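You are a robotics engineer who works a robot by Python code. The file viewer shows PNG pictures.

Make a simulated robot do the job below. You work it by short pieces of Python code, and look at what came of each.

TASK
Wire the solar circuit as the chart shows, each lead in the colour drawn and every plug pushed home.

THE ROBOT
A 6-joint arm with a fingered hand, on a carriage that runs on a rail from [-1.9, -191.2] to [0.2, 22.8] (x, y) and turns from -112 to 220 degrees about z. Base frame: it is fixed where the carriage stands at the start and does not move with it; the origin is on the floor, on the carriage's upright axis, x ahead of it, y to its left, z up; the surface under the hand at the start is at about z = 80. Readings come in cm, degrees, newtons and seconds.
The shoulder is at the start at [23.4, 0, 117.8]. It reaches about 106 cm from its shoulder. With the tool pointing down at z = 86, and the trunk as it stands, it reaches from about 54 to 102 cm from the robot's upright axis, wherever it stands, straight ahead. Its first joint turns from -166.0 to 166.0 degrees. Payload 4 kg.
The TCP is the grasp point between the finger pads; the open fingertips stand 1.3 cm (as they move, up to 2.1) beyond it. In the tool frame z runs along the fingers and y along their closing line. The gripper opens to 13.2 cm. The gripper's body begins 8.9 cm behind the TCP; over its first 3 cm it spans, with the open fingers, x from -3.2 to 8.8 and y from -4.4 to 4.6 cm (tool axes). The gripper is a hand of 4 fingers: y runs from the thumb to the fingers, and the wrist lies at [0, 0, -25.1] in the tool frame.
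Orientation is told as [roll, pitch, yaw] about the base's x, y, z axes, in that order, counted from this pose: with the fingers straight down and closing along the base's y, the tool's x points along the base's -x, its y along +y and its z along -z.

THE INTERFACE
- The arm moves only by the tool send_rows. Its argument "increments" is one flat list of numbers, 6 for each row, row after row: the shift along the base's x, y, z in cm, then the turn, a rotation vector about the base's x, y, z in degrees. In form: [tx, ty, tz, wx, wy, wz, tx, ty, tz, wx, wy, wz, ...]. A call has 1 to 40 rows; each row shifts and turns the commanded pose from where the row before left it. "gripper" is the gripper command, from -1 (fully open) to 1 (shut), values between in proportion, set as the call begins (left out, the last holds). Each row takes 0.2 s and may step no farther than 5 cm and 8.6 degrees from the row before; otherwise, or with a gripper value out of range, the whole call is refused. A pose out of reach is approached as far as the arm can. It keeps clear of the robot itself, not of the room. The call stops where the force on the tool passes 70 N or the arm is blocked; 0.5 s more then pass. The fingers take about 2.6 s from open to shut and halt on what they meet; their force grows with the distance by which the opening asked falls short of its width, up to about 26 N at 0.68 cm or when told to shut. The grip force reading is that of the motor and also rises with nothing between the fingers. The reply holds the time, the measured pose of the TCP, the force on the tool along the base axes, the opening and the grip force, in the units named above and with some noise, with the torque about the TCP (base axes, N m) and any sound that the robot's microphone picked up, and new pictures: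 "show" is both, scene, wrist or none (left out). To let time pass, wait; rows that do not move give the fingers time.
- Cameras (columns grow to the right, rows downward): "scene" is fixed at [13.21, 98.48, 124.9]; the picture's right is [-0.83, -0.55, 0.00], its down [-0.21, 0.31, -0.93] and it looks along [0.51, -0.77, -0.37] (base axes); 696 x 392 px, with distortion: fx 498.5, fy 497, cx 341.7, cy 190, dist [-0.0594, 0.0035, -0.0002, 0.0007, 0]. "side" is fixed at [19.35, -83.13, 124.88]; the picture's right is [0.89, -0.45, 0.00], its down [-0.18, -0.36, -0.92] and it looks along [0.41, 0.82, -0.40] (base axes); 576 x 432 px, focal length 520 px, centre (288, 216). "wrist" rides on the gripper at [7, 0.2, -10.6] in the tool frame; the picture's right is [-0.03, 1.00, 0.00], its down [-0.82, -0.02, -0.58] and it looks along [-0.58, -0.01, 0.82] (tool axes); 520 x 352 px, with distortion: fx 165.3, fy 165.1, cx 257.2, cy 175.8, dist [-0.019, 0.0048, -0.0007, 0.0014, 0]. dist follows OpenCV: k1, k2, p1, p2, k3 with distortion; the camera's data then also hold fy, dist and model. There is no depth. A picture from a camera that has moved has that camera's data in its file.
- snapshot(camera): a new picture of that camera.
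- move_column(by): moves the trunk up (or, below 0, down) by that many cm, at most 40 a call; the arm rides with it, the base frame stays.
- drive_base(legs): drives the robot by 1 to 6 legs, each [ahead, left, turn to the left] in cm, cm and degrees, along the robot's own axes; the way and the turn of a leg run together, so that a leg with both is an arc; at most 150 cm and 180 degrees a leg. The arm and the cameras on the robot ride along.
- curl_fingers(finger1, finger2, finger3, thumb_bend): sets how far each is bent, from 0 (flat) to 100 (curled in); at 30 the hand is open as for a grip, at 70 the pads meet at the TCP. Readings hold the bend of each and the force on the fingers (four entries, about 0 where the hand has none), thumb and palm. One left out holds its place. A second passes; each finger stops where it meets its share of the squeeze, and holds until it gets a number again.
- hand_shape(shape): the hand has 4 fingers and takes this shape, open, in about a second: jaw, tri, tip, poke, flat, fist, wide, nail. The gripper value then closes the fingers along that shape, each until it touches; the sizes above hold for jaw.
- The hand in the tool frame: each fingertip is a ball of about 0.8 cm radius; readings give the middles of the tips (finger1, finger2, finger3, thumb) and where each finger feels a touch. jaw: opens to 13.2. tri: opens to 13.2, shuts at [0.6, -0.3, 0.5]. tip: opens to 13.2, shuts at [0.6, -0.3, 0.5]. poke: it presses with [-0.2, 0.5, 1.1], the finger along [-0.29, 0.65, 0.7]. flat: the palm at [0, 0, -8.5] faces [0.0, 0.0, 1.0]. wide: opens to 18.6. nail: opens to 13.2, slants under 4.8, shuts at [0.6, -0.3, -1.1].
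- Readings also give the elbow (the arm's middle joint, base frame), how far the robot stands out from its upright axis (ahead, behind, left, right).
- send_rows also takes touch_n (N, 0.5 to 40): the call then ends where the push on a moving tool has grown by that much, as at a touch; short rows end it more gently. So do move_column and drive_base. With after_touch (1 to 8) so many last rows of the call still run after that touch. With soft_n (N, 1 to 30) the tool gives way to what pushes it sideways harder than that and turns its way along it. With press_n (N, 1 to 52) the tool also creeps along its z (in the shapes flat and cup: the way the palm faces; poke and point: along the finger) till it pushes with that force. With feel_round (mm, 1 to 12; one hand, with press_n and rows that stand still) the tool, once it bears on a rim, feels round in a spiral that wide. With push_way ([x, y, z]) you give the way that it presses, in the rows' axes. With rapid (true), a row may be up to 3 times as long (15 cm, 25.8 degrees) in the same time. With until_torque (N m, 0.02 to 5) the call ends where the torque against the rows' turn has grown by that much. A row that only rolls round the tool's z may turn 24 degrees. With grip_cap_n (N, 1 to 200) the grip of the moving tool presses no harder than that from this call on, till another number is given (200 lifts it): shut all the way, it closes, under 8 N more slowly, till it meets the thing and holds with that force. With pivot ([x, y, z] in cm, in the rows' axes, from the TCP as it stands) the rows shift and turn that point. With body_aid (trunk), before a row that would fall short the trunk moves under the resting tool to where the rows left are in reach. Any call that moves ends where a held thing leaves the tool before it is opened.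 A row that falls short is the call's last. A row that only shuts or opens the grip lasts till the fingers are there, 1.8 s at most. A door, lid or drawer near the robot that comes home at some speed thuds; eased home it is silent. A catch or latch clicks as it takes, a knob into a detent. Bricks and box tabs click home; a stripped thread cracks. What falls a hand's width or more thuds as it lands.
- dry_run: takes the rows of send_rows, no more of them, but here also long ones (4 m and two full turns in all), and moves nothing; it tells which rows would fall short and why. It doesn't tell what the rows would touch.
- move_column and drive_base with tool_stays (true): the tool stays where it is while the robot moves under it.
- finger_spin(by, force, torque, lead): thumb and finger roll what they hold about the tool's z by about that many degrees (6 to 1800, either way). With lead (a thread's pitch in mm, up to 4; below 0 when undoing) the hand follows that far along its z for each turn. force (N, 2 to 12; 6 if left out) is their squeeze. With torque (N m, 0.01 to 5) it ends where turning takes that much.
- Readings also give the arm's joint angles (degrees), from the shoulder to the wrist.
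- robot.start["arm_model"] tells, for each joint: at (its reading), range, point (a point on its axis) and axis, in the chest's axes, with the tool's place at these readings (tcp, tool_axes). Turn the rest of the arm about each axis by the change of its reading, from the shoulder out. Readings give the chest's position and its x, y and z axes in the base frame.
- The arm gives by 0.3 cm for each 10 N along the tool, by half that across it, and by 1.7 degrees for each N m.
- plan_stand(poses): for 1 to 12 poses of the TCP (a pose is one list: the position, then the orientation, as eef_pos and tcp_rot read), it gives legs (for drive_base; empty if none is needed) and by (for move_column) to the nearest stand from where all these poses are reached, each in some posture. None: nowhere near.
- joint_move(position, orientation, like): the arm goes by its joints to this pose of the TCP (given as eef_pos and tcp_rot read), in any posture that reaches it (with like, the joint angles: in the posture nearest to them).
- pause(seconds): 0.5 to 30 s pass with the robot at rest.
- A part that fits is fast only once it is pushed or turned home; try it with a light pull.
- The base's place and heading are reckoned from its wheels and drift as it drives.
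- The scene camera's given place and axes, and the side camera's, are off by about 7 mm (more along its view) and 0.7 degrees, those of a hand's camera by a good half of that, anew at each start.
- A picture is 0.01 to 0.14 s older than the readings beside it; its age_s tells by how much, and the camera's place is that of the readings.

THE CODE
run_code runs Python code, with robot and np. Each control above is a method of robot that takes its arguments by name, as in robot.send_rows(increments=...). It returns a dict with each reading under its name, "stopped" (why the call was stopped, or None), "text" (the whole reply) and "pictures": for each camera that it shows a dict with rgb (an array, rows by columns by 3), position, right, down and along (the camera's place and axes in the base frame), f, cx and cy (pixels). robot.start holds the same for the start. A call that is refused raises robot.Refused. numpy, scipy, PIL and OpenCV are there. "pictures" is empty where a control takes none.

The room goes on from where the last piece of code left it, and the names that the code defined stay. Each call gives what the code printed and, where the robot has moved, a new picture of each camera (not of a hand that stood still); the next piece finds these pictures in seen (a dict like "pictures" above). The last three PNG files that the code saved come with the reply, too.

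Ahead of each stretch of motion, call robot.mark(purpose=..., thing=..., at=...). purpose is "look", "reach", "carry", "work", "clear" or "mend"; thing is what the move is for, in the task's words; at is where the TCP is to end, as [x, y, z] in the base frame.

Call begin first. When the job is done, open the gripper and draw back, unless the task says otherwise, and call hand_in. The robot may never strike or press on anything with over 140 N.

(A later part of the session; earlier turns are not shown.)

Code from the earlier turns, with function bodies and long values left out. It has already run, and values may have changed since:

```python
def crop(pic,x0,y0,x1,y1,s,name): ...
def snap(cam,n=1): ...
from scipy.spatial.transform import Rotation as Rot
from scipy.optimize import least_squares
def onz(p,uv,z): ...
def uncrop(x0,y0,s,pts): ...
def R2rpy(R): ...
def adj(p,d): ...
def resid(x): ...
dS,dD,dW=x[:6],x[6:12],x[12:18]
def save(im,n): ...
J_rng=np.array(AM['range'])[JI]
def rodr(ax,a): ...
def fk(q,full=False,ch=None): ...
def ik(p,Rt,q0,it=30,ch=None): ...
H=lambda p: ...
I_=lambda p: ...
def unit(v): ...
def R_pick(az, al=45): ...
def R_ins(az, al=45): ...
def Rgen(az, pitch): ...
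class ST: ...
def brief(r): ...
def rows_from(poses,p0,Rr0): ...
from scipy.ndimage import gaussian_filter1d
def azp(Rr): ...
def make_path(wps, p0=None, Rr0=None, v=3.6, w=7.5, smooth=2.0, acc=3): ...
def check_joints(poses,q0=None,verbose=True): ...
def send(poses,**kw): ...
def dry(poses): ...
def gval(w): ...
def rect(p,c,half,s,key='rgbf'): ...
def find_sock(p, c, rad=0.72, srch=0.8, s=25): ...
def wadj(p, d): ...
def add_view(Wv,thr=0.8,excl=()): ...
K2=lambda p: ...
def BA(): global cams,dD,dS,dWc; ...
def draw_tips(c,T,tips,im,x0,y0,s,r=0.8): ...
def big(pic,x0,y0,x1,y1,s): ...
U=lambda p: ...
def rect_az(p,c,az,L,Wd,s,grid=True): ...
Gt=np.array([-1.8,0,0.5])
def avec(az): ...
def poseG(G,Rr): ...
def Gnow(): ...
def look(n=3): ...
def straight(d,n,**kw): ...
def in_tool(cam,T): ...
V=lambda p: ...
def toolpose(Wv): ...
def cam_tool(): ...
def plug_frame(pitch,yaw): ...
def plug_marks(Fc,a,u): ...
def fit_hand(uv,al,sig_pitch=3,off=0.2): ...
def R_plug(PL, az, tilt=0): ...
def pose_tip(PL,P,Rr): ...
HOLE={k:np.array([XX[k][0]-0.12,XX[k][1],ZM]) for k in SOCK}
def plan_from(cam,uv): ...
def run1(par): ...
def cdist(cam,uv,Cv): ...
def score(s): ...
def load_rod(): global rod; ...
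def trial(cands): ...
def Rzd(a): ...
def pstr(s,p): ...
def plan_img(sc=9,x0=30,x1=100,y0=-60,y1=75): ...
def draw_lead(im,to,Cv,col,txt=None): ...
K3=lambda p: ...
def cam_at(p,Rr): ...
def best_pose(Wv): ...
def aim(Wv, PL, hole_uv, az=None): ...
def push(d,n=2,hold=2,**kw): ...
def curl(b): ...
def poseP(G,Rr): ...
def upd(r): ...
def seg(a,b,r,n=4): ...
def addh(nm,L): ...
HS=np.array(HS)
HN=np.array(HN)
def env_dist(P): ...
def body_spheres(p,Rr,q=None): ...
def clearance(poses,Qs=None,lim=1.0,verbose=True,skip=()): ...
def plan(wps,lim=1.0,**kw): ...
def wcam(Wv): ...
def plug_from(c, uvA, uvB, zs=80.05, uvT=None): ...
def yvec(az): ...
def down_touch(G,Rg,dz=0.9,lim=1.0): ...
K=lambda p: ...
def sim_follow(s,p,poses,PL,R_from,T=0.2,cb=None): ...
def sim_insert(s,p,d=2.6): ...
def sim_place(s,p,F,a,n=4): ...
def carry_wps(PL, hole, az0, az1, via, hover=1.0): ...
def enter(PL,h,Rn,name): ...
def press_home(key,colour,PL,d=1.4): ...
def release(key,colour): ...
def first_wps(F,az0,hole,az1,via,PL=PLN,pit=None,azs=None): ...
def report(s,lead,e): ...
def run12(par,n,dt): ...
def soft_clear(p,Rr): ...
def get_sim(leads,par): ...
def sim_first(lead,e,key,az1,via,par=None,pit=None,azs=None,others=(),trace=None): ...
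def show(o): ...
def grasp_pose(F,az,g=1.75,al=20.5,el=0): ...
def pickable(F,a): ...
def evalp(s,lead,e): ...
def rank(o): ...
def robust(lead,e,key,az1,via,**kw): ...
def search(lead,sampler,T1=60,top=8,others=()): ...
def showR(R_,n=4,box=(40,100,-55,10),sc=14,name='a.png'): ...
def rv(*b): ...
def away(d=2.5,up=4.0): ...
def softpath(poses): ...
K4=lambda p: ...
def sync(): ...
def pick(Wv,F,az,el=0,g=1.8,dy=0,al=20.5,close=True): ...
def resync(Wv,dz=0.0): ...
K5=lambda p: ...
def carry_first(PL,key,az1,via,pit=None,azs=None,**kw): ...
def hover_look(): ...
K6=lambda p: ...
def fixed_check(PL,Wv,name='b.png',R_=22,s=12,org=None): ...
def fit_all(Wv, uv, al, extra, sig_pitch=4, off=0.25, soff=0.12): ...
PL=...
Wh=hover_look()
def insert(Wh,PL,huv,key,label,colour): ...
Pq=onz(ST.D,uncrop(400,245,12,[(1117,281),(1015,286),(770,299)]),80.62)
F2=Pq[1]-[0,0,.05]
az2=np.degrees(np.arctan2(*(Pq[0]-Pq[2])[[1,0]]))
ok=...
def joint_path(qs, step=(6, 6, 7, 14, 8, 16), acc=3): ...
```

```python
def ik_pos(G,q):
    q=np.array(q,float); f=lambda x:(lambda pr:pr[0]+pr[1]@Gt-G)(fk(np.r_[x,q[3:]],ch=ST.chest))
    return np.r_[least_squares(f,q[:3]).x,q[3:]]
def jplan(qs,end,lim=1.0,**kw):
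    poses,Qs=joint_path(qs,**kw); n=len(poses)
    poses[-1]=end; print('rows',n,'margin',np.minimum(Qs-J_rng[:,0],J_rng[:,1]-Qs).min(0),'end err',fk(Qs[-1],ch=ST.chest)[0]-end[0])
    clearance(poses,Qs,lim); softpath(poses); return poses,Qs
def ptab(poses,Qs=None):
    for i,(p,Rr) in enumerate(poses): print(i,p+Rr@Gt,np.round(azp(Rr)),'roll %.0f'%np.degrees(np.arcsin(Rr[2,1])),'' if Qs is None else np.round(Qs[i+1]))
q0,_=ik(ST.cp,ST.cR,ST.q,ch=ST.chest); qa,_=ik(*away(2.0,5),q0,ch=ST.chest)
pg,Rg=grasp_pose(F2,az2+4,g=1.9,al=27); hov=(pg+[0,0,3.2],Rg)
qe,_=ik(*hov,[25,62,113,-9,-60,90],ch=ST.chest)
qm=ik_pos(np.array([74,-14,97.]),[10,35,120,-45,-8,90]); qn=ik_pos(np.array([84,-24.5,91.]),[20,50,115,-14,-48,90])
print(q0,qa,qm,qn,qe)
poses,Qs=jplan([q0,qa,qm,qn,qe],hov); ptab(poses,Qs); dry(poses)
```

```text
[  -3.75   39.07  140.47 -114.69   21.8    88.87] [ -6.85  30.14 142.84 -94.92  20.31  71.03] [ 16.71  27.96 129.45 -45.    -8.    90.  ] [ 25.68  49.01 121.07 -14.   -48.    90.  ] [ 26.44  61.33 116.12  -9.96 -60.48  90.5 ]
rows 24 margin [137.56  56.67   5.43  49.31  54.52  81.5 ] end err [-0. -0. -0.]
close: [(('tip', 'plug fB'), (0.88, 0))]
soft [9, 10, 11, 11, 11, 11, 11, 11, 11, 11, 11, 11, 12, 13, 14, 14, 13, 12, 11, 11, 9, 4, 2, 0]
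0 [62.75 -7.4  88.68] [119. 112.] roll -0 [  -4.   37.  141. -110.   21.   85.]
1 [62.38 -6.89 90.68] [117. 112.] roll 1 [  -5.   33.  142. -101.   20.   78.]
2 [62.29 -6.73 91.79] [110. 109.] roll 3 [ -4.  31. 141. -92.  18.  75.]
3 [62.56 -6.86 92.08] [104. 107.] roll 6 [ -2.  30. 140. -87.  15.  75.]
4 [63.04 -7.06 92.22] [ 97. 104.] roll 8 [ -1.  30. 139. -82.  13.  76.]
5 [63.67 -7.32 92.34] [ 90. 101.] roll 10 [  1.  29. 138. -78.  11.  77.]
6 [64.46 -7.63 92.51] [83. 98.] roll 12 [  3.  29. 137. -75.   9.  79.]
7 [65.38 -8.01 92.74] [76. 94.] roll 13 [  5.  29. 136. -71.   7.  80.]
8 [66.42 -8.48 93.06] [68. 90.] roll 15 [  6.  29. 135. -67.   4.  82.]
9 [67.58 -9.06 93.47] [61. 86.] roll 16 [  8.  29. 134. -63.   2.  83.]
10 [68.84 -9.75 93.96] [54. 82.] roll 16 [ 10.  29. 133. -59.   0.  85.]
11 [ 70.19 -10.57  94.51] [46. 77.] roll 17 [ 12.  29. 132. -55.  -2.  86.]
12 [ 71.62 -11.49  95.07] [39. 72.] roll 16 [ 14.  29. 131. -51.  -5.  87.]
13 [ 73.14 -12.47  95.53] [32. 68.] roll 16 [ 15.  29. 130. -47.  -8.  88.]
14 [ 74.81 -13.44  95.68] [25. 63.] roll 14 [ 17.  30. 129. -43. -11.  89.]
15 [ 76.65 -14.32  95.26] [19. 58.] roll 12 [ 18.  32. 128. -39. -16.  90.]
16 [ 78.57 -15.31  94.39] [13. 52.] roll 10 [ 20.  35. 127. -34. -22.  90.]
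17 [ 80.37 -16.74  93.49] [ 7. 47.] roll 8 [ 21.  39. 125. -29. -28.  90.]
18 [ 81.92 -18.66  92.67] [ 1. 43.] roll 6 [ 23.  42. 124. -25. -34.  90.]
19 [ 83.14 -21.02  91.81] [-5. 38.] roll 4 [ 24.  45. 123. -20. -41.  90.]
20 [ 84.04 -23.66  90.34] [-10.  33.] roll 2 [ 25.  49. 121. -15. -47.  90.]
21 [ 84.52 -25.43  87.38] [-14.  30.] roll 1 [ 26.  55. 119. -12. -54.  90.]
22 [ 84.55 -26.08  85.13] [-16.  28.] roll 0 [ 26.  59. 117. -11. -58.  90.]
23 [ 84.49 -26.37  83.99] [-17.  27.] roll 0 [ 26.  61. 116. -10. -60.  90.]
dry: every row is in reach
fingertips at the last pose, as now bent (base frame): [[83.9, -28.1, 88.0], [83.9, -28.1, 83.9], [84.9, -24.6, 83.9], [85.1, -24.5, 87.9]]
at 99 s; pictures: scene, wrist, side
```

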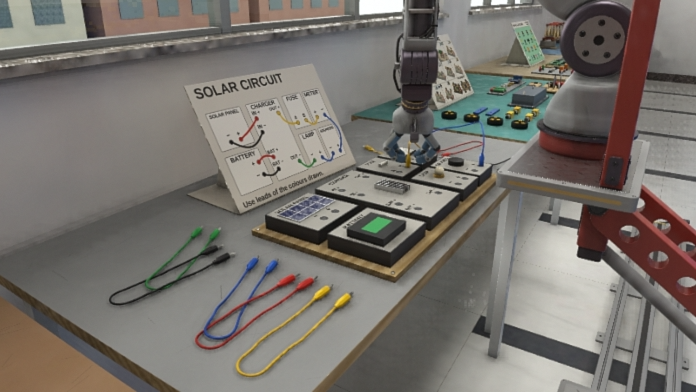

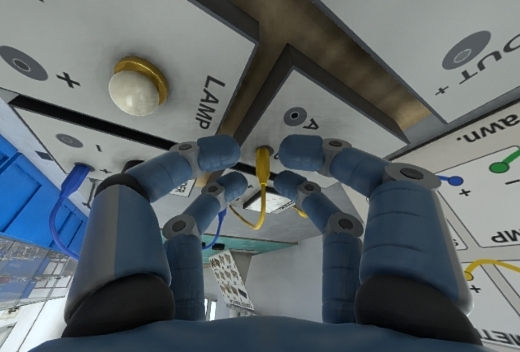

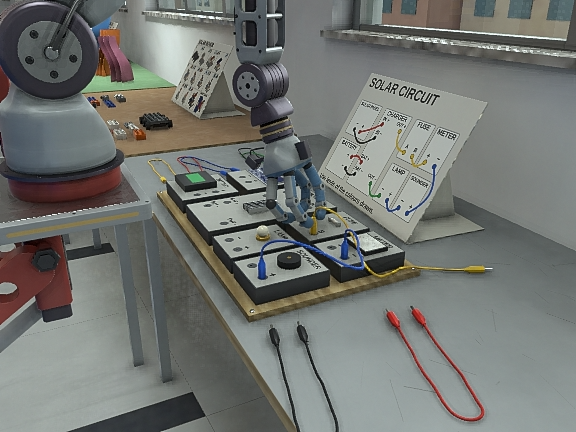

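```python
qa,_=ik(*away(1.5,6.5),q0,ch=ST.chest); qm=ik_pos(np.array([75,-15,97.]),[10,35,120,-45,-8,90])
poses,Qs=jplan([q0,qa,qm,qn,qe],hov); r=dry(poses)
if 'every row' in r['text']:
    robot.mark(purpose='reach',thing='second plug of the right yellow lead',at=list(pg))
    send(poses); Wv=look(); crop(Wv,225,135,305,225,12,'a.png')
```

```text
rows 25 margin [137.56  56.67   5.57  49.31  54.52  81.5 ] end err [-0. -0. -0.]
close: [(('tip', 'plug fB'), (0.88, 0))]
soft [9, 10, 10, 11, 11, 11, 10, 10, 10, 10, 11, 11, 11, 12, 13, 14, 14, 13, 12, 11, 11, 9, 4, 2, 0]
dry: would fall short: row 12 (row 12: the arm can't take that pose from this posture; short by 0.4 cm and 2.0 degrees; another posture of the arm reaches the last pose; with body_aid the robot looks for a place from which the rows are in reach)
fingertips at the last pose, as now bent (base frame): [[83.9, -28.1, 87.9], [83.9, -28.1, 83.9], [84.9, -24.6, 83.9], [85.2, -24.5, 87.8]]
at 99 s; pictures: scene, wrist, side
```

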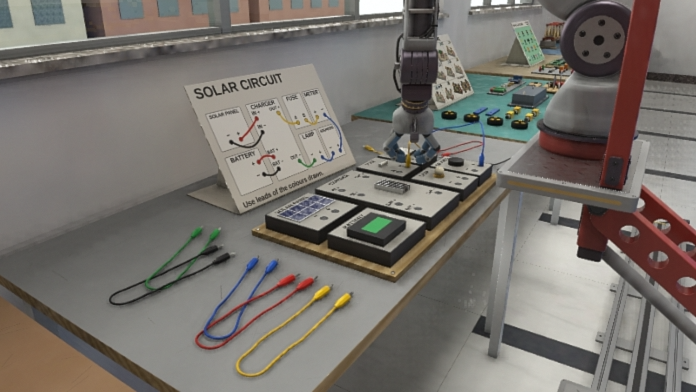

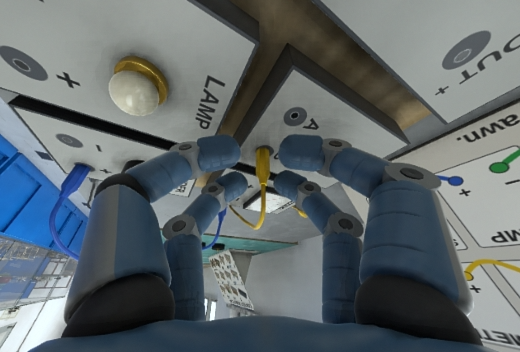

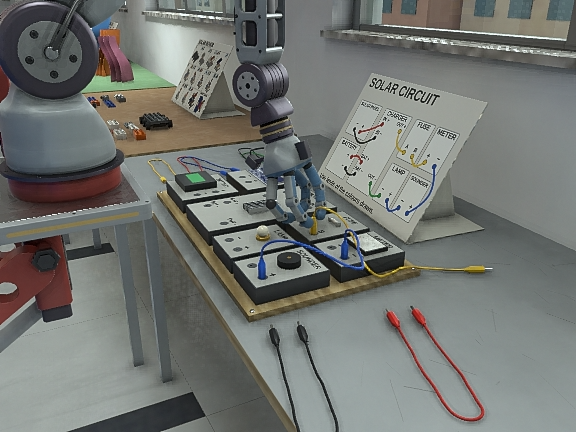

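```python
def jcheck(qa,qb,n=16,tab=True):
    Qs=np.linspace(qa,qb,n+1); poses=[fk(q,ch=ST.chest) for q in Qs[1:]]; clearance(poses,Qs,1.5); softpath(poses)
    if tab: print(np.array([p+Rr@Gt for p,Rr in poses])[::2].round(0).tolist())
    return poses
def jmove(pose,q):
    r=upd(robot.joint_move(position=[float(x) for x in pose[0]],orientation=[float(x) for x in R2rpy(pose[1])],like=[float(x) for x in np.insert(q,2,0)]))
    brief(r); ST.cp,ST.cR=pose[0].copy(),pose[1].copy(); print('   err',ST.p-pose[0],np.degrees(Rot.from_matrix(ST.R@pose[1].T).as_rotvec())); return r
aw=away(1.0,8.0); qa,_=ik(*aw,q0,ch=ST.chest); print(qa)
jcheck(qa,qe)
hi=(pg+[0,0,7],Rg); qh,_=ik(*hi,qe,ch=ST.chest); jcheck(qa,qh);
```

```text
[ -5.28  25.18 142.31 -81.51  20.21  55.1 ]
close: [(('dist', 'box4'), (-0.43, 8)), (('dist', 'chart'), (-0.21, 12)), (('tip', 'box4'), (-0.17, 8)), (('tip', 'chart'), (0.1, 12)), (('idle', 'chart'), (0.43, 12)), (('dist', 'box13'), (0.81, 6)), (('mid', 'box4'), (0.86, 9)), (('tip', 'box13'), (0.88, 6))]
soft [12, 12, 13, 14, 14, 13, 12, 11, 10, 10, 9, 8, 6, 4, 2, 0]
[[63.0, -6.0, 94.0], [64.0, -4.0, 90.0], [67.0, -3.0, 88.0], [71.0, -4.0, 86.0], [75.0, -6.0, 85.0], [79.0, -10.0, 84.0], [83.0, -15.0, 84.0], [84.0, -22.0, 84.0]]
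close: [(('dist', 'box4'), (1.41, 8)), (('dist', 'chart'), (1.41, 12)), (('tip', 'chart'), (1.46, 12)), (('tip', 'box4'), (1.49, 8))]
soft [12, 12, 13, 13, 14, 14, 13, 12, 11, 10, 9, 9, 9, 7, 5, 4]
[[63.0, -6.0, 94.0], [64.0, -5.0, 91.0], [67.0, -4.0, 89.0], [70.0, -4.0, 88.0], [75.0, -6.0, 87.0], [79.0, -10.0, 87.0], [82.0, -15.0, 87.0], [84.0, -22.0, 87.0]]
at 99 s; pictures: none, as the robot has not moved
```

```python
q1_=ik_pos(np.array([65,-10,97.5]),[3,25,138,-60,10,72]); q2_=ik_pos(np.array([80,-20,96.]),[20,40,125,-25,-28,88]); print(q1_,q2_)
jcheck(q1_,q2_)
qa,_=ik(*away(1.5,5),q0,ch=ST.chest)
P1=fk(q1_,ch=ST.chest); P2=fk(q2_,ch=ST.chest); print(azp(P1[1]),azp(P2[1]))
poses,Qs=jplan([q0,qa,q1_],P1); r=dry(poses)
if 'every row' in r['text']:
    robot.mark(purpose='reach',thing='second plug of the right yellow lead',at=list(pg))
    send(poses); jmove(P2,q2_)
    poses=plan([(pg+[0,0.3,8],Rgen(az2+6,32)),hov]); softpath(poses); dry(poses); send(poses)
    Wv=look(); crop(Wv,225,135,305,225,12,'a.png')
```

```text
[  5.87  21.8  137.89 -60.    10.    72.  ] [ 23.5   35.83 125.99 -25.   -28.    88.  ]
close: []
soft [11, 11, 11, 11, 11, 12, 12, 12, 13, 13, 13, 13, 13, 13, 13, 13]
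[[66.0, -10.0, 97.0], [67.0, -10.0, 96.0], [69.0, -10.0, 96.0], [71.0, -11.0, 95.0], [73.0, -12.0, 95.0], [75.0, -14.0, 95.0], [77.0, -16.0, 95.0], [79.0, -19.0, 96.0]]
(np.float64(71.33888044464229), np.float64(95.32895673179156)) (np.float64(1.83553060080667), np.float64(45.277093214221026))
rows 10 margin [158.13  78.93   5.49  49.31  93.2   83.13] end err [0. 0. 0.]
close: [(('tip', 'plug fB'), (0.85, 0))]
soft [9, 10, 10, 10, 10, 11, 11, 11, 11, 11]
dry: every row is in reach
fingertips at the last pose, as now bent (base frame): [[67.4, -6.8, 99.4], [66.6, -10.5, 98.0], [63.3, -9.4, 96.9], [64.0, -5.7, 98.1]]
t 101.7 stop None pos [65.26, -8.07, 97.95] rot [17.0, -4.6, -110.2] F [0.6, -0.2, -1.2] w 2.3 g 0.0 ff [0.0, 0.0, 0.0, 0.0, 0.1, 0.0] q [5.9, 21.5, 0.0, 138.4, -62.0, 9.7, 74.2]
   err [-0.24  0.16  0.13] [ 0.21 -0.26 -0.05]
t 103.3 stop None pos [81.02, -19.79, 97.61] rot [12.3, 43.7, -169.5] F [-0.4, 0.6, -0.3] w 2.3 g 0.0 ff [0.1, 0.0, 0.1, 0.0, 0.0, 0.0] q [23.8, 35.8, 0.0, 126.1, -25.6, -28.2, 88.3]
   err [ 0.09 -0.07  0.01] [0.12 0.01 0.1 ]
rows 7 q end [ 26.44  61.33 116.12  -9.96 -60.48  90.5 ] margin [137.37  56.67  20.9  138.4   54.52  80.76] max step [1.   5.29 2.41 3.22 6.46 1.7 ]
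close: []
soft [12, 11, 10, 8, 4, 2, 0]
dry: every row is in reach
fingertips at the last pose, as now bent (base frame): [[84.0, -28.1, 88.0], [84.0, -28.1, 84.0], [85.0, -24.7, 84.0], [85.3, -24.5, 87.9]]
t 105.1 stop None pos [84.95, -26.3, 85.87] rot [0.3, 63.0, 163.6] F [-0.2, 0.1, -0.3] w 2.3 g 0.1 ff [0.0, 0.0, 0.0, 0.1, 0.0, 0.0] q [26.4, 61.3, 0.0, 116.2, -9.9, -60.6, 90.3]
   err [0.11 0.18 0.05] [-0.13  0.04  0.05]
at 105 s; pictures: scene, wrist, side, a.png
```

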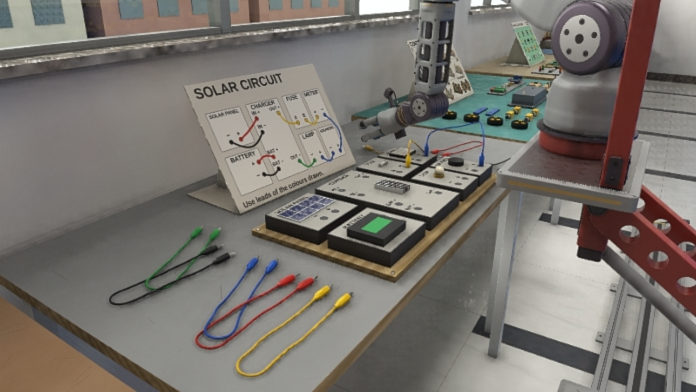

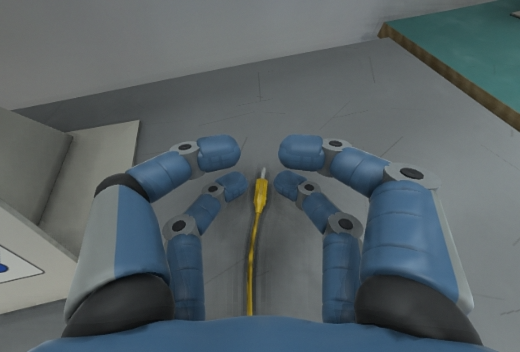

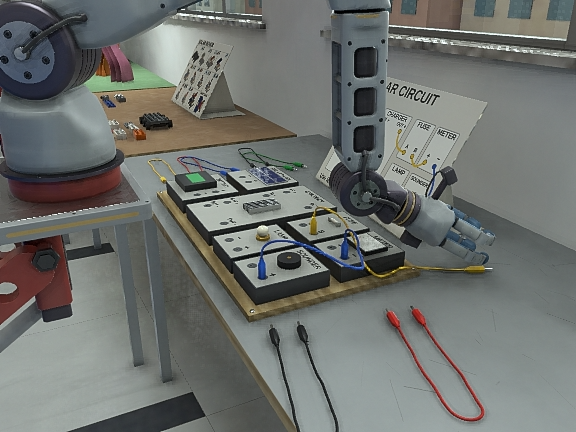

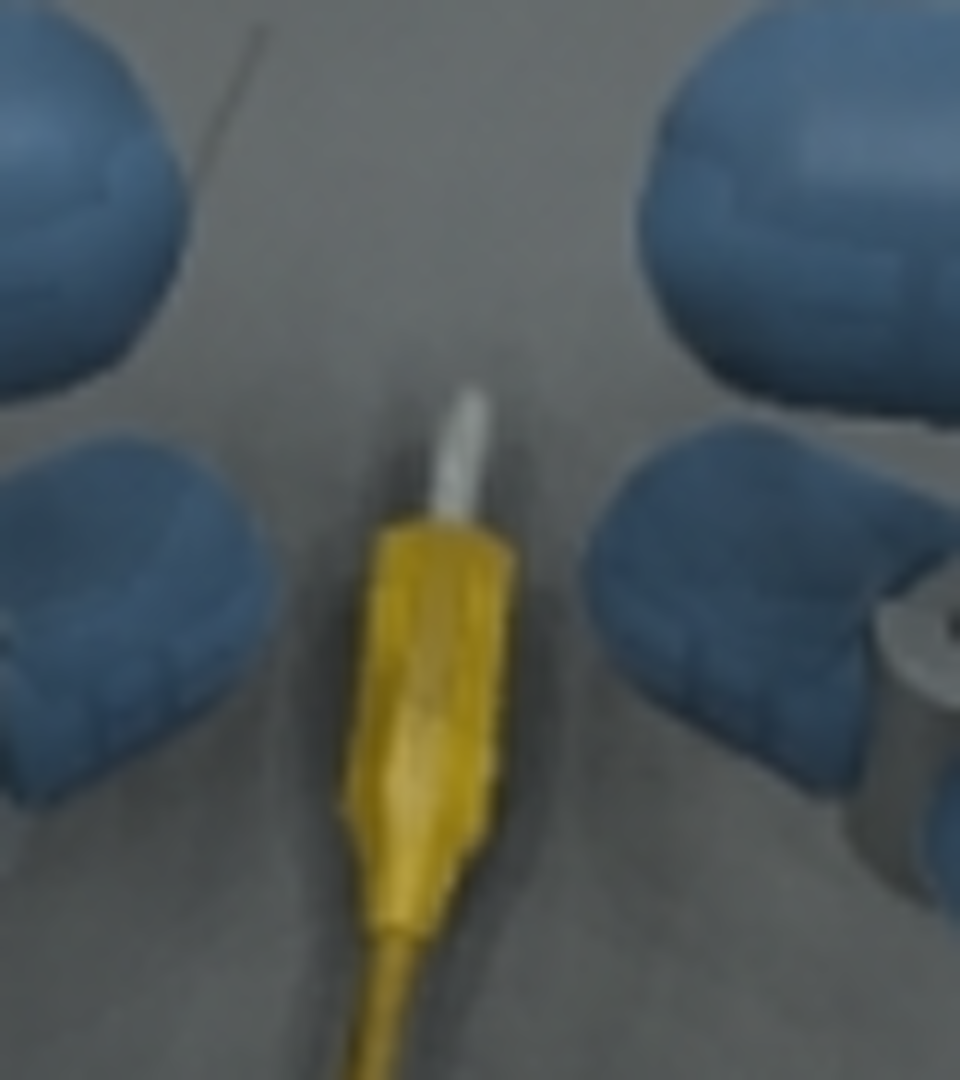

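```python
import time
names=[k for k,v in globals().items() if callable(v) and getattr(v,'__module__',None) in ('__main__',None,globals().get('__name__'))]
S_=snap('scene',2); D_=snap('side',2)
crop(S_,0,0,696,392,2,'s.png'); crop(D_,0,0,576,432,2,'d.png'); crop(Wv,225,135,305,225,12,'a.png')
```

```text
at 105 s; pictures: s.png, d.png, a.png
```

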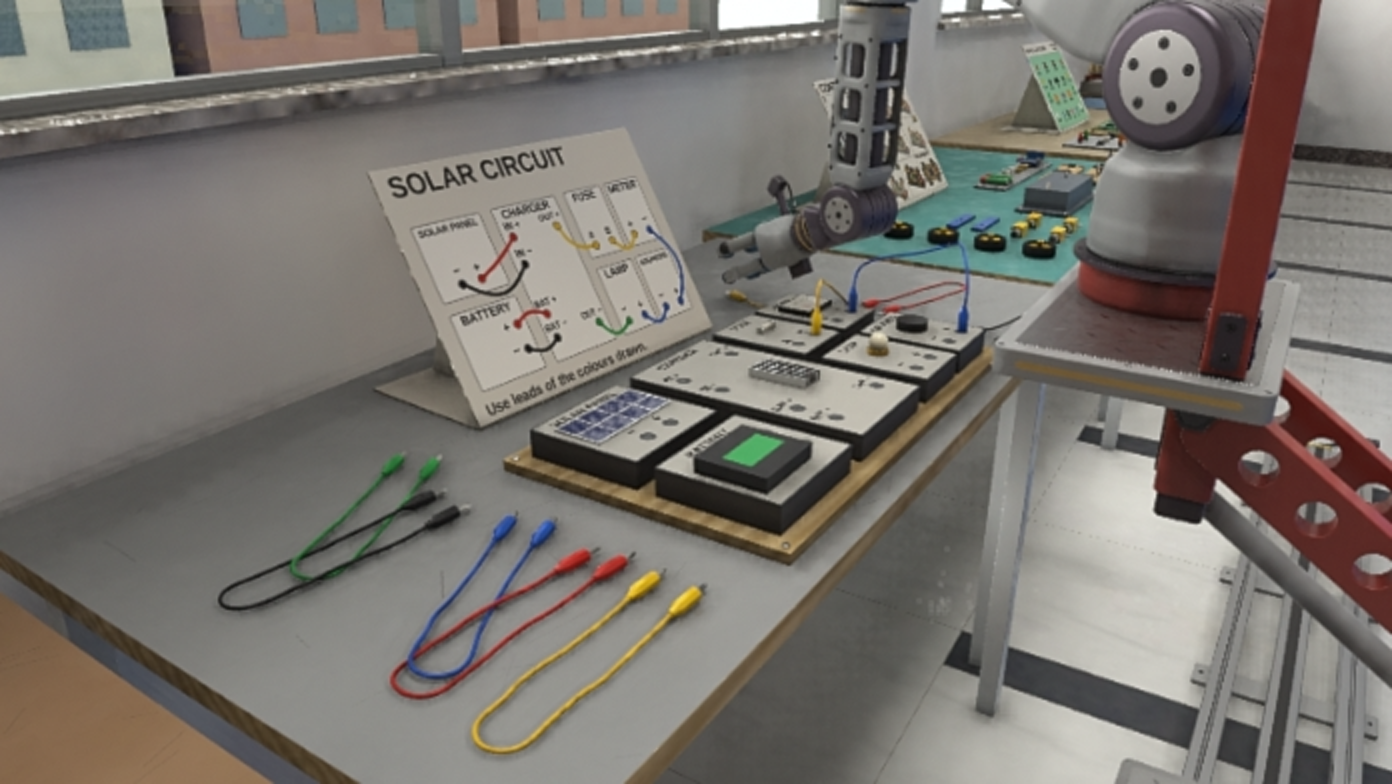

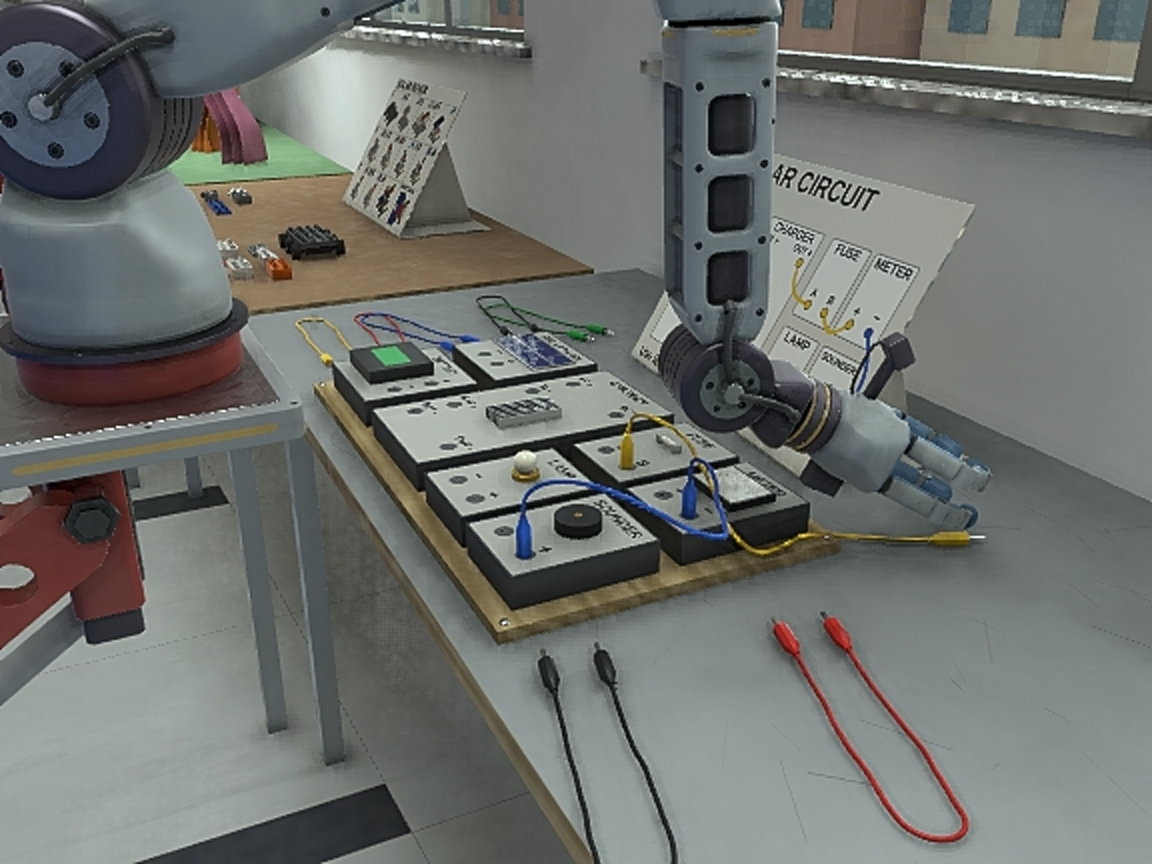

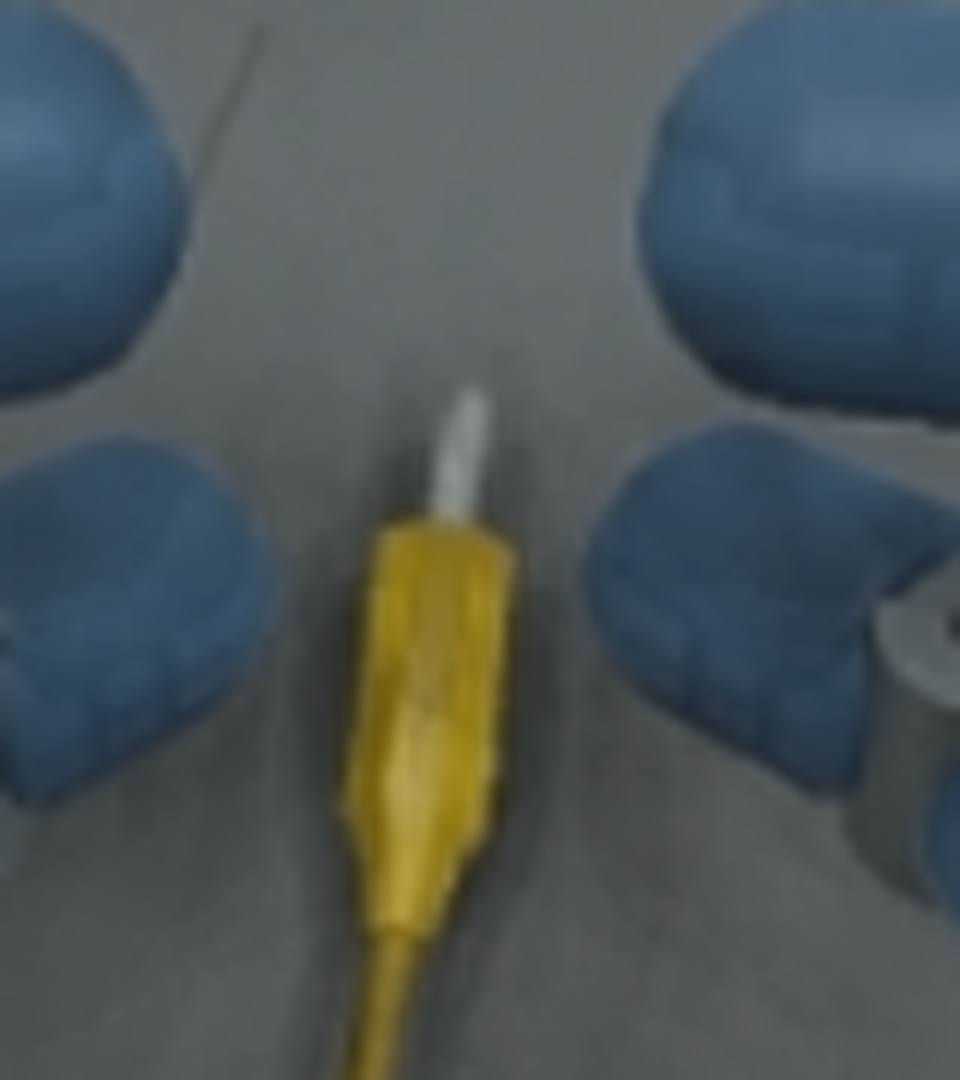

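```python
Fq,azq=plug_from(wcam(Wv),K4((447,521)),K4((400,935)),uvT=K4((474,385)))
print(azp(ST.cR),Gnow())
```

```text
pin 1.64 F [ 86.4  -26.93  80.6 ] az -24.6 len 3.44
(np.float64(-16.717610563567437), np.float64(26.999999999999996)) [ 84.59 -26.2   84.04]
at 105 s; pictures: none, as the robot has not moved
```

```python
for az in (-23,-21,-19):
  for al in (24,25.5,27):
    G=Fq-1.95*avec(azq); G[2]=Fq[2]+0.22-0.1
    ps=[poseG(G,Rgen(az,al))]; Qs=check_joints(ps,verbose=False); print(az,al,end=' '); clearance(ps,Qs,lim=1.5); print('    soft',soft_clear(*ps[0]))
print(np.c_[HS,np.arange(len(HS))].round(1).tolist(),HN)
S_=snap('side',3); crop(S_,300,140,520,310,5,'d.png')
```

```text
-23 24 close: [(('pod', 'box5'), (-0.55, 0)), (('dist', 'table'), (-0.15, 0)), (('tip', 'table'), (-0.08, 0)), (('wrist', 'plug m-'), (0.36, 0)), (('palm', 'box5'), (0.56, 0)), (('mid', 'table'), (0.59, 0)), (('flange', 'box10'), (0.89, 0)), (('pod', 'box0'), (1.04, 0))]
    soft -2.1148596470299603
-23 25.5 close: [(('pod', 'box5'), (-0.52, 0)), (('dist', 'table'), (-0.14, 0)), (('tip', 'table'), (-0.08, 0)), (('mid', 'table'), (0.64, 0)), (('palm', 'box5'), (0.89, 0)), (('wrist', 'plug m-'), (0.97, 0)), (('flange', 'box10'), (1.29, 0)), (('pod', 'box0'), (1.35, 0))]
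    soft -1.668200550199444
-23 27 close: [(('pod', 'box5'), (-0.44, 0)), (('dist', 'table'), (-0.14, 0)), (('tip', 'table'), (-0.08, 0)), (('mid', 'table'), (0.68, 0)), (('palm', 'box5'), (1.23, 0))]
    soft -1.178719694385821
-21 24 close: [(('dist', 'table'), (-0.15, 0)), (('pod', 'box5'), (-0.14, 0)), (('tip', 'table'), (-0.08, 0)), (('wrist', 'plug m-'), (0.27, 0)), (('mid', 'table'), (0.59, 0)), (('palm', 'box5'), (0.64, 0)), (('flange', 'box10'), (1.02, 0)), (('pod', 'box0'), (1.04, 0))]
    soft -2.695202909346952
-21 25.5 close: [(('dist', 'table'), (-0.14, 0)), (('pod', 'box5'), (-0.11, 0)), (('tip', 'table'), (-0.08, 0)), (('mid', 'table'), (0.64, 0)), (('wrist', 'plug m-'), (0.89, 0)), (('palm', 'box5'), (0.96, 0)), (('pod', 'box0'), (1.35, 0)), (('flange', 'box10'), (1.41, 0))]
    soft -2.1803573097654576
-21 27 close: [(('dist', 'table'), (-0.14, 0)), (('tip', 'table'), (-0.08, 0)), (('pod', 'box5'), (-0.05, 0)), (('mid', 'table'), (0.68, 0)), (('palm', 'box5'), (1.29, 0))]
    soft -1.6184600385422487
-19 24 close: [(('dist', 'table'), (-0.15, 0)), (('tip', 'table'), (-0.08, 0)), (('wrist', 'plug m-'), (0.25, 0)), (('pod', 'box5'), (0.28, 0)), (('mid', 'table'), (0.59, 0)), (('palm', 'box5'), (0.76, 0)), (('pod', 'box0'), (1.04, 0)), (('flange', 'box10'), (1.21, 0))]
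    soft -3.1668147829131494
-19 25.5 close: [(('dist', 'table'), (-0.14, 0)), (('tip', 'table'), (-0.08, 0)), (('pod', 'box5'), (0.31, 0)), (('mid', 'table'), (0.64, 0)), (('wrist', 'plug m-'), (0.87, 0)), (('palm', 'box5'), (1.07, 0)), (('pod', 'box0'), (1.35, 0))]
    soft -2.562061578977129
-19 27 close: [(('dist', 'table'), (-0.14, 0)), (('tip', 'table'), (-0.08, 0)), (('pod', 'box5'), (0.35, 0)), (('mid', 'table'), (0.68, 0)), (('palm', 'box5'), (1.39, 0))]
    soft -2.019329382559103
[[-1.8, 1.8, 0.5, 0.8, 0.0], [-1.8, 2.2, 0.3, 1.0, 1.0], [-1.8, 2.7, -0.3, 1.0, 2.0], [-1.8, 3.1, -1.0, 1.0, 3.0], [-1.8, 3.1, -1.4, 0.9, 4.0], [-1.8, 3.5, -2.4, 0.9, 5.0], [-1.8, 3.8, -3.3, 0.9, 6.0], [-1.8, 4.2, -4.3, 0.9, 7.0], [-1.8, 4.2, -4.3, 1.0, 8.0], [-1.8, 3.9, -5.8, 1.0, 9.0], [-1.8, 3.6, -7.2, 1.0, 10.0], [-1.8, 3.3, -8.7, 1.0, 11.0], [1.8, 1.8, -1.2, 0.9, 12.0], [1.8, 2.8, -1.4, 0.9, 13.0], [1.8, 3.7, -1.6, 0.9, 14.0], [1.8, 3.7, -1.6, 1.0, 15.0], [1.8, 4.2, -2.5, 1.0, 16.0], [1.8, 4.7, -3.4, 1.0, 17.0], [1.8, 5.2, -4.3, 1.0, 18.0], [1.8, 5.2, -4.3, 1.1, 19.0], [1.8, 4.6, -5.8, 1.1, 20.0], [1.8, 3.9, -7.2, 1.1, 21.0], [1.8, 3.3, -8.7, 1.1, 22.0], [-1.8, -1.8, 0.5, 0.8, 23.0], [-1.8, -2.2, 0.3, 1.0, 24.0], [-1.8, -2.7, -0.3, 1.0, 25.0], [-1.8, -3.1, -1.0, 1.0, 26.0], [-1.8, -3.1, -1.4, 0.9, 27.0], [-1.8, -3.5, -2.4, 0.9, 28.0], [-1.8, -3.8, -3.3, 0.9, 29.0], [-1.8, -4.2, -4.3, 0.9, 30.0], [-1.8, -4.2, -4.3, 1.0, 31.0], [-1.8, -3.9, -5.8, 1.0, 32.0], [-1.8, -3.6, -7.2, 1.0, 33.0], [-1.8, -3.3, -8.7, 1.0, 34.0], [1.8, -1.8, -1.2, 0.9, 35.0], [1.8, -2.8, -1.4, 0.9, 36.0], [1.8, -3.7, -1.6, 0.9, 37.0], [1.8, -3.7, -1.6, 1.0, 38.0], [1.8, -4.2, -2.5, 1.0, 39.0], [1.8, -4.7, -3.4, 1.0, 40.0], [1.8, -5.2, -4.3, 1.0, 41.0], [1.8, -5.2, -4.3, 1.1, 42.0], [1.8, -4.6, -5.8, 1.1, 43.0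], [1.8, -3.9, -7.2, 1.1, 44.0], [1.8, -3.3, -8.7, 1.1, 45.0], [-1.9, -3.2, -10.2, 1.4, 46.0], [-1.9, -1.1, -10.2, 1.4, 47.0], [-1.9, 1.1, -10.2, 1.4, 48.0], [-1.9, 3.2, -10.2, 1.4, 49.0], [0.0, -3.2, -10.2, 1.4, 50.0], [0.0, -1.1, -10.2, 1.4, 51.0], [0.0, 1.1, -10.2, 1.4, 52.0], [0.0, 3.2, -10.2, 1.4, 53.0], [1.9, -3.2, -10.2, 1.4, 54.0], [1.9, -1.1, -10.2, 1.4, 55.0], [1.9, 1.1, -10.2, 1.4, 56.0], [1.9, 3.2, -10.2, 1.4, 57.0], [0.0, 0.0, -12.5, 3.3, 58.0], [-4.3, 0.0, -11.2, 1.0, 59.0], [-4.3, 0.0, -12.3, 1.0, 60.0], [7.8, 0.1, -11.6, 1.8, 61.0], [4.8, 0.1, -11.8, 0.8, 62.0], [0.0, 0.0, -15.0, 3.4, 63.0], [0.0, 0.0, -17.5, 3.4, 64.0], [0.0, 0.0, -20.0, 3.4, 65.0]] ['tip' 'dist' 'dist' 'dist' 'mid' 'mid' 'mid' 'mid' 'prox' 'prox' 'prox' 'prox' 'idle' 'idle' 'idle' 'idle' 'idle' 'idle' 'idle' 'idle' 'idle' 'idle' 'idle'
 'tip' 'dist' 'dist' 'dist' 'mid' 'mid' 'mid' 'mid' 'prox' 'prox' 'prox' 'prox' 'idle' 'idle' 'idle' 'idle' 'idle' 'idle' 'idle' 'idle' 'idle' 'idle' 'idle'
 'palm' 'palm' 'palm' 'palm' 'palm' 'palm' 'palm' 'palm' 'palm' 'palm' 'palm' 'palm' 'palm' 'pod' 'pod' 'cam' 'cam' 'flange' 'flange' 'flange']
at 105 s; pictures: d.png
```

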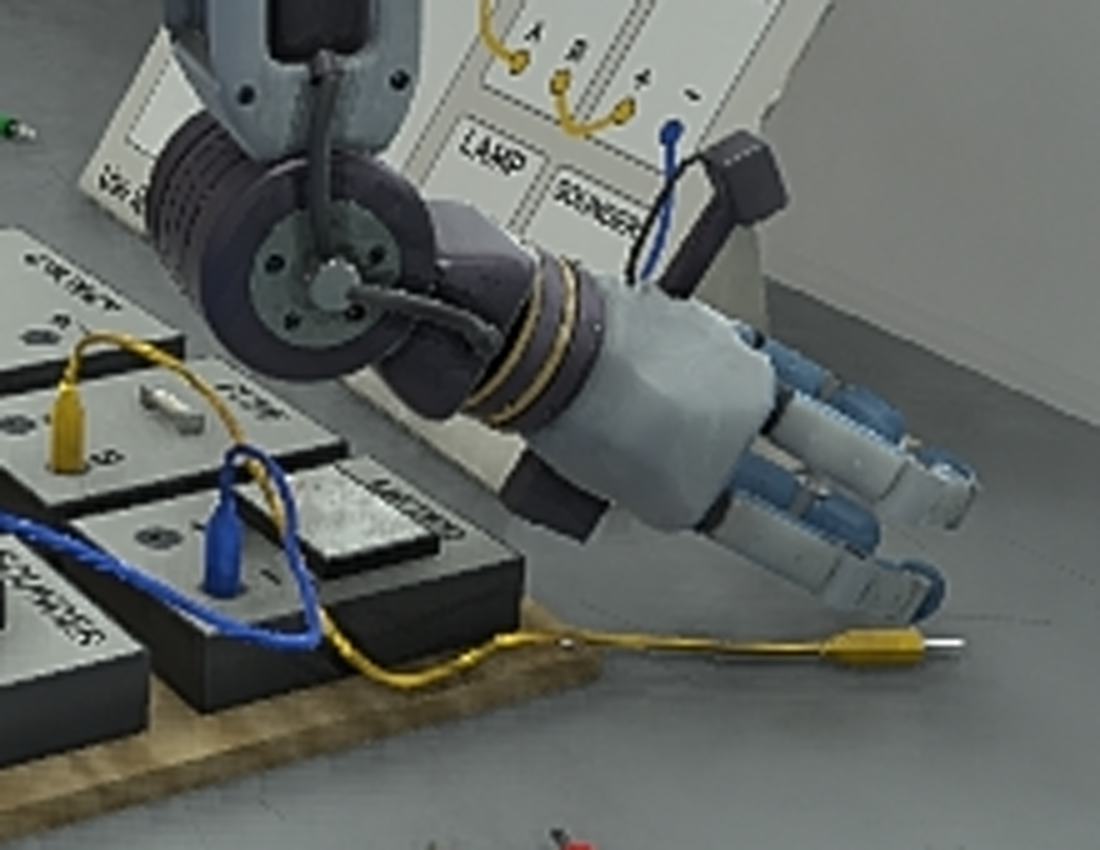

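```python
def pick(Wv,F,az,el=0,g=1.95,dy=0,al=20.5,close=True,haz=0,pre=.17):
    pb,Rb=best_pose(Wv); off=ST.cp-pb; daz=azp(ST.cR)[0]-azp(Rb)[0]; daz=(daz+180)%360-180
    p,Rg=grasp_pose(F,az,g=g,el=el,al=al); G=p+Rg@Gt
    Rg=Rgen(az+haz+daz,al-min(el,0)); p=poseG(G,Rg)[0]+off+dy*yvec(az)
    ps=make_path([(p+[0,0,.4],Rg)],v=1.0,w=3,acc=2); clearance([(p,Rg)],lim=0.4)
    ps+=[(p+[0,0,.4-.15*k],Rg) for k in range(1,7)]
    ps+=[(ps[-1][0]-[0,0,pre],Rg)]*3
    r=send(ps,touch_n=4.0,after_touch=3); ST.cR=Rg
    tt=r.get('touch') or [None]*4; print('G',Gnow(),'mean',r.get('mean force'),tt)
    good=tt[0] is None and tt[3] is None and any(t is not None for t in tt) and all(t is None or (abs(t[1])<2.3 and t[2]>0.7) for t in tt)
    Wa=look(2); ims=[big(Wa,225,135,305,225,9)]
    if good and close:
        curl(75); Wa=look(2); ims.append(big(Wa,225,135,305,225,9))
    else: print('NOT CLOSED')
    save(np.hstack(ims),'a.png'); return Wa
robot.mark(purpose='reach',thing='second plug of the yellow lead',at=[float(x) for x in grasp_pose(Fq,azq,g=1.95,al=26.5)[0]])
Wg=pick(Wv,Fq,azq,g=1.95,al=26.5,haz=5.0,pre=.25)
resync(Wg,-0.15)
```

```text
close: [(('dist', 'table'), (-0.02, 0)), (('tip', 'table'), (0.04, 0)), (('pod', 'box5'), (0.3, 0))]
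t 108.5 stop None pos [85.05, -26.31, 82.76] rot [0.1, 63.5, 160.6] F [-2.2, 0.9, 5.2] w 2.3 g 2.4 ff [0.0, 1.7, 4.0, 0.1, 0.0, 0.1] q [25.0, 65.9, 0.0, 113.9, -5.4, -63.4, 90.0]
   err [0.11 0.03 0.83] [-0.04  0.01  0.2 ]
G [ 84.71 -26.19  80.93] mean [-0.97, 0.67, 5.21] [None, [-2.33, 1.72, 1.56], [-2.27, -1.61, 1.55], None]
curl 75 bend [70.0, 69.0, 68.0, 52.0] ff [0.0, 4.1, 9.1, 0.1, 0.0, 0.0] F [0.56, 1.0, 4.65] [[1.79, 1.7, -1.34], [-1.78, 1.11, 0.42], [-1.85, -1.25, 0.38], [1.77, -2.04, -1.1]] [None, [-1.79, 0.48, 0.39], [-2.15, -0.96, 0.88], None] None
at 110 s; pictures: scene, wrist, side, a.png
```

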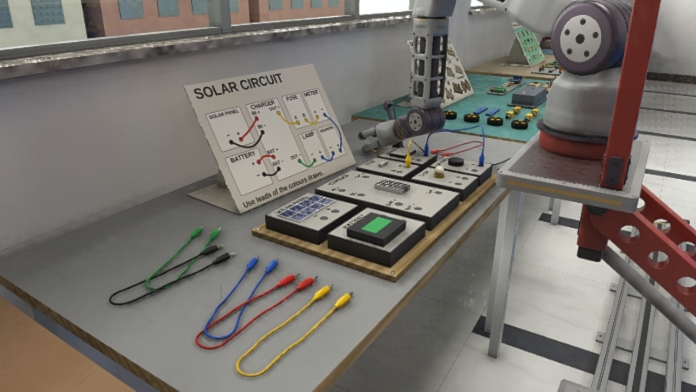

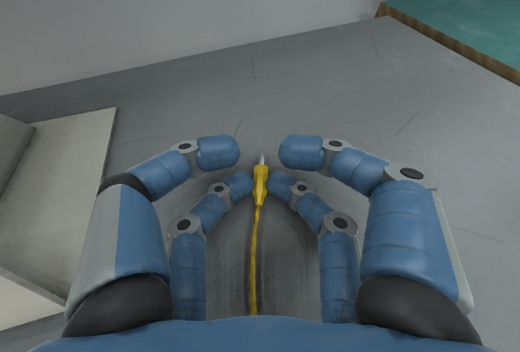

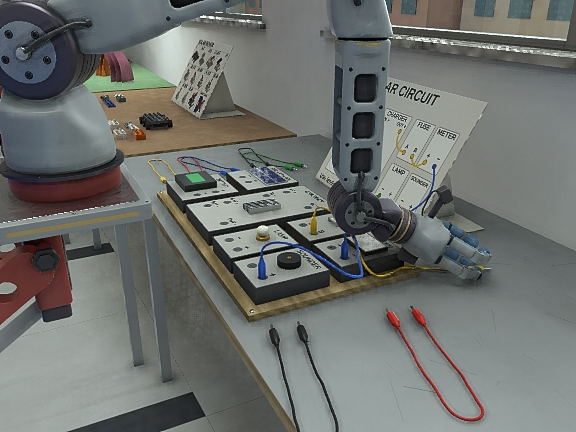

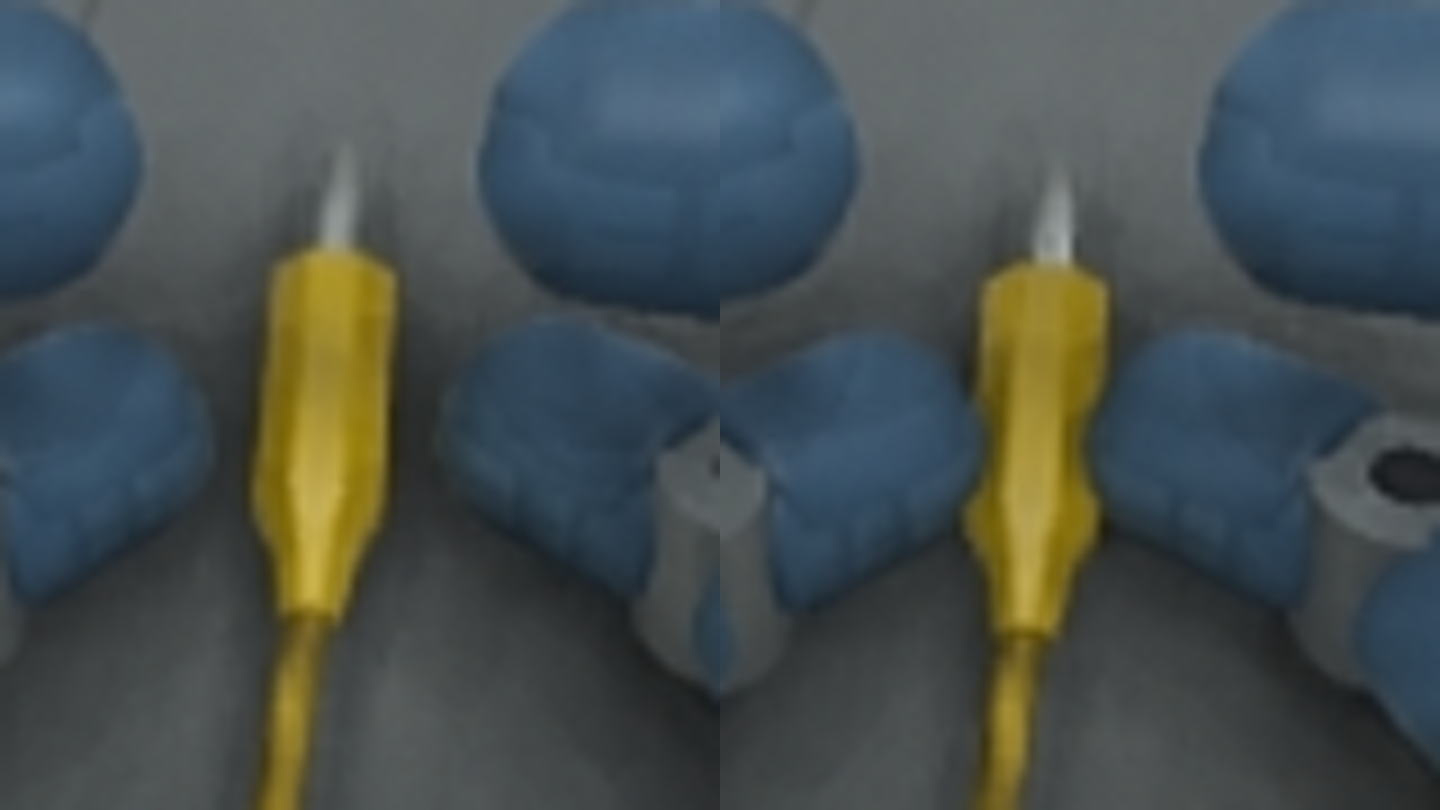

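```python
PL=fit_hand(K5([(1057,160),(1048,265),(1033,515),(1025,635)]),26.5)
print(J_rng)
for az1 in (60,75,90,105,120,150):
    pose=pose_tip(PL,HOLE['m+']+[0,0,1],R_plug(PL,az1))
    for q0 in ([15,20,120,-30,40,30],[15,20,120,150,-40,-150],[15,20,120,-150,-40,150]):
        q,ok=ik(*pose,q0,ch=ST.chest,it=60); print(az1,q.round(0),ok)
    clearance([pose_tip(PL,HOLE['m+']-[0,0,1.2],pose[1])],lim=1.5)
```

```text
F [-1.21 -0.    2.07] pitch 25.9 yaw 4.2 g 1.75 tip [-0.51  0.11  3.5 ] res [ 0.04 -0.49  0.02  0.66 -0.25 -0.87  0.19  0.01 -0.09 -0.18]
[[-164.  164.]
 [ -84.  118.]
 [   2.  147.]
 [-164.  164.]
 [-115.  115.]
 [-172.  172.]]
60 [  4.  44. 118. -36.  39.  57.] True
60 [   4.   44.  118.  144.  -39. -123.] True
60 [   4.   44.  118. -216.  -39.  237.] True
close: [(('idle', 'plug fB'), (-0.3, 0)), (('dist', 'box10'), (0.65, 0)), (('idle', 'box10'), (0.65, 0)), (('idle', 'box5'), (1.0, 0)), (('tip', 'box10'), (1.01, 0)), (('tip', 'box5'), (1.21, 0)), (('dist', 'box5'), (1.21, 0)), (('idle', 'box4'), (1.26, 0))]
75 [  2.  43. 123. -48.  34.  57.] True
75 [   2.   43.  123.  132.  -34. -123.] True
75 [   2.   43.  123. -228.  -34.  237.] True
close: [(('idle', 'plug fB'), (0.47, 0)), (('dist', 'box10'), (0.55, 0)), (('tip', 'box10'), (0.89, 0)), (('idle', 'box4'), (1.02, 0)), (('tip', 'box5'), (1.21, 0)), (('dist', 'box5'), (1.21, 0)), (('idle', 'box5'), (1.24, 0))]
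90 [  1.  41. 129. -65.  29.  60.] True
90 [   1.   41.  129.  115.  -29. -120.] True
90 [   1.   41.  129. -245.  -29.  240.] True
close: [(('dist', 'box10'), (0.54, 0)), (('tip', 'box10'), (0.87, 0)), (('idle', 'box4'), (1.0, 0)), (('tip', 'box5'), (1.21, 0)), (('dist', 'box5'), (1.21, 0)), (('idle', 'plug fB'), (1.3, 0))]
105 [  1.  40. 135. -87.  26.  68.] True
105 [   1.   40.  135.   93.  -26. -112.] True
105 [   1.   40.  135. -267.  -26.  248.] True
close: [(('idle', 'plug fB'), (0.45, 0)), (('dist', 'box10'), (0.62, 0)), (('tip', 'box10'), (0.95, 0)), (('idle', 'box4'), (1.0, 0)), (('tip', 'box5'), (1.21, 0)), (('dist', 'box5'), (1.21, 0))]
120 [   3.   39.  140. -112.   26.   78.] True
120 [   3.   39.  140.   68.  -26. -102.] True
120 [   3.   39.  140. -292.  -26.  258.] True
close: [(('idle', 'plug fB'), (-0.27, 0)), (('dist', 'box10'), (0.89, 0)), (('idle', 'box4'), (1.0, 0)), (('tip', 'box10'), (1.15, 0)), (('tip', 'box5'), (1.21, 0)), (('dist', 'box5'), (1.21, 0)), (('idle', 'box7'), (1.48, 0))]
150 [  11.   39.  147. -157.   32.   86.] True
150 [ 11.  39. 147.  23. -32. -94.] True
150 [  11.   39.  147. -337.  -32.  266.] True
close: [(('idle', 'plug fB'), (0.4, 0)), (('idle', 'box4'), (1.07, 0)), (('tip', 'box5'), (1.21, 0)), (('dist', 'box5'), (1.21, 0)), (('mid', 'plug fB'), (1.22, 0)), (('idle', 'box7'), (1.27, 0)), (('dist', 'plug m-'), (1.41, 0)), (('idle', 'box12'), (1.44, 0))]
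at 110 s; pictures: none, as the robot has not moved
```

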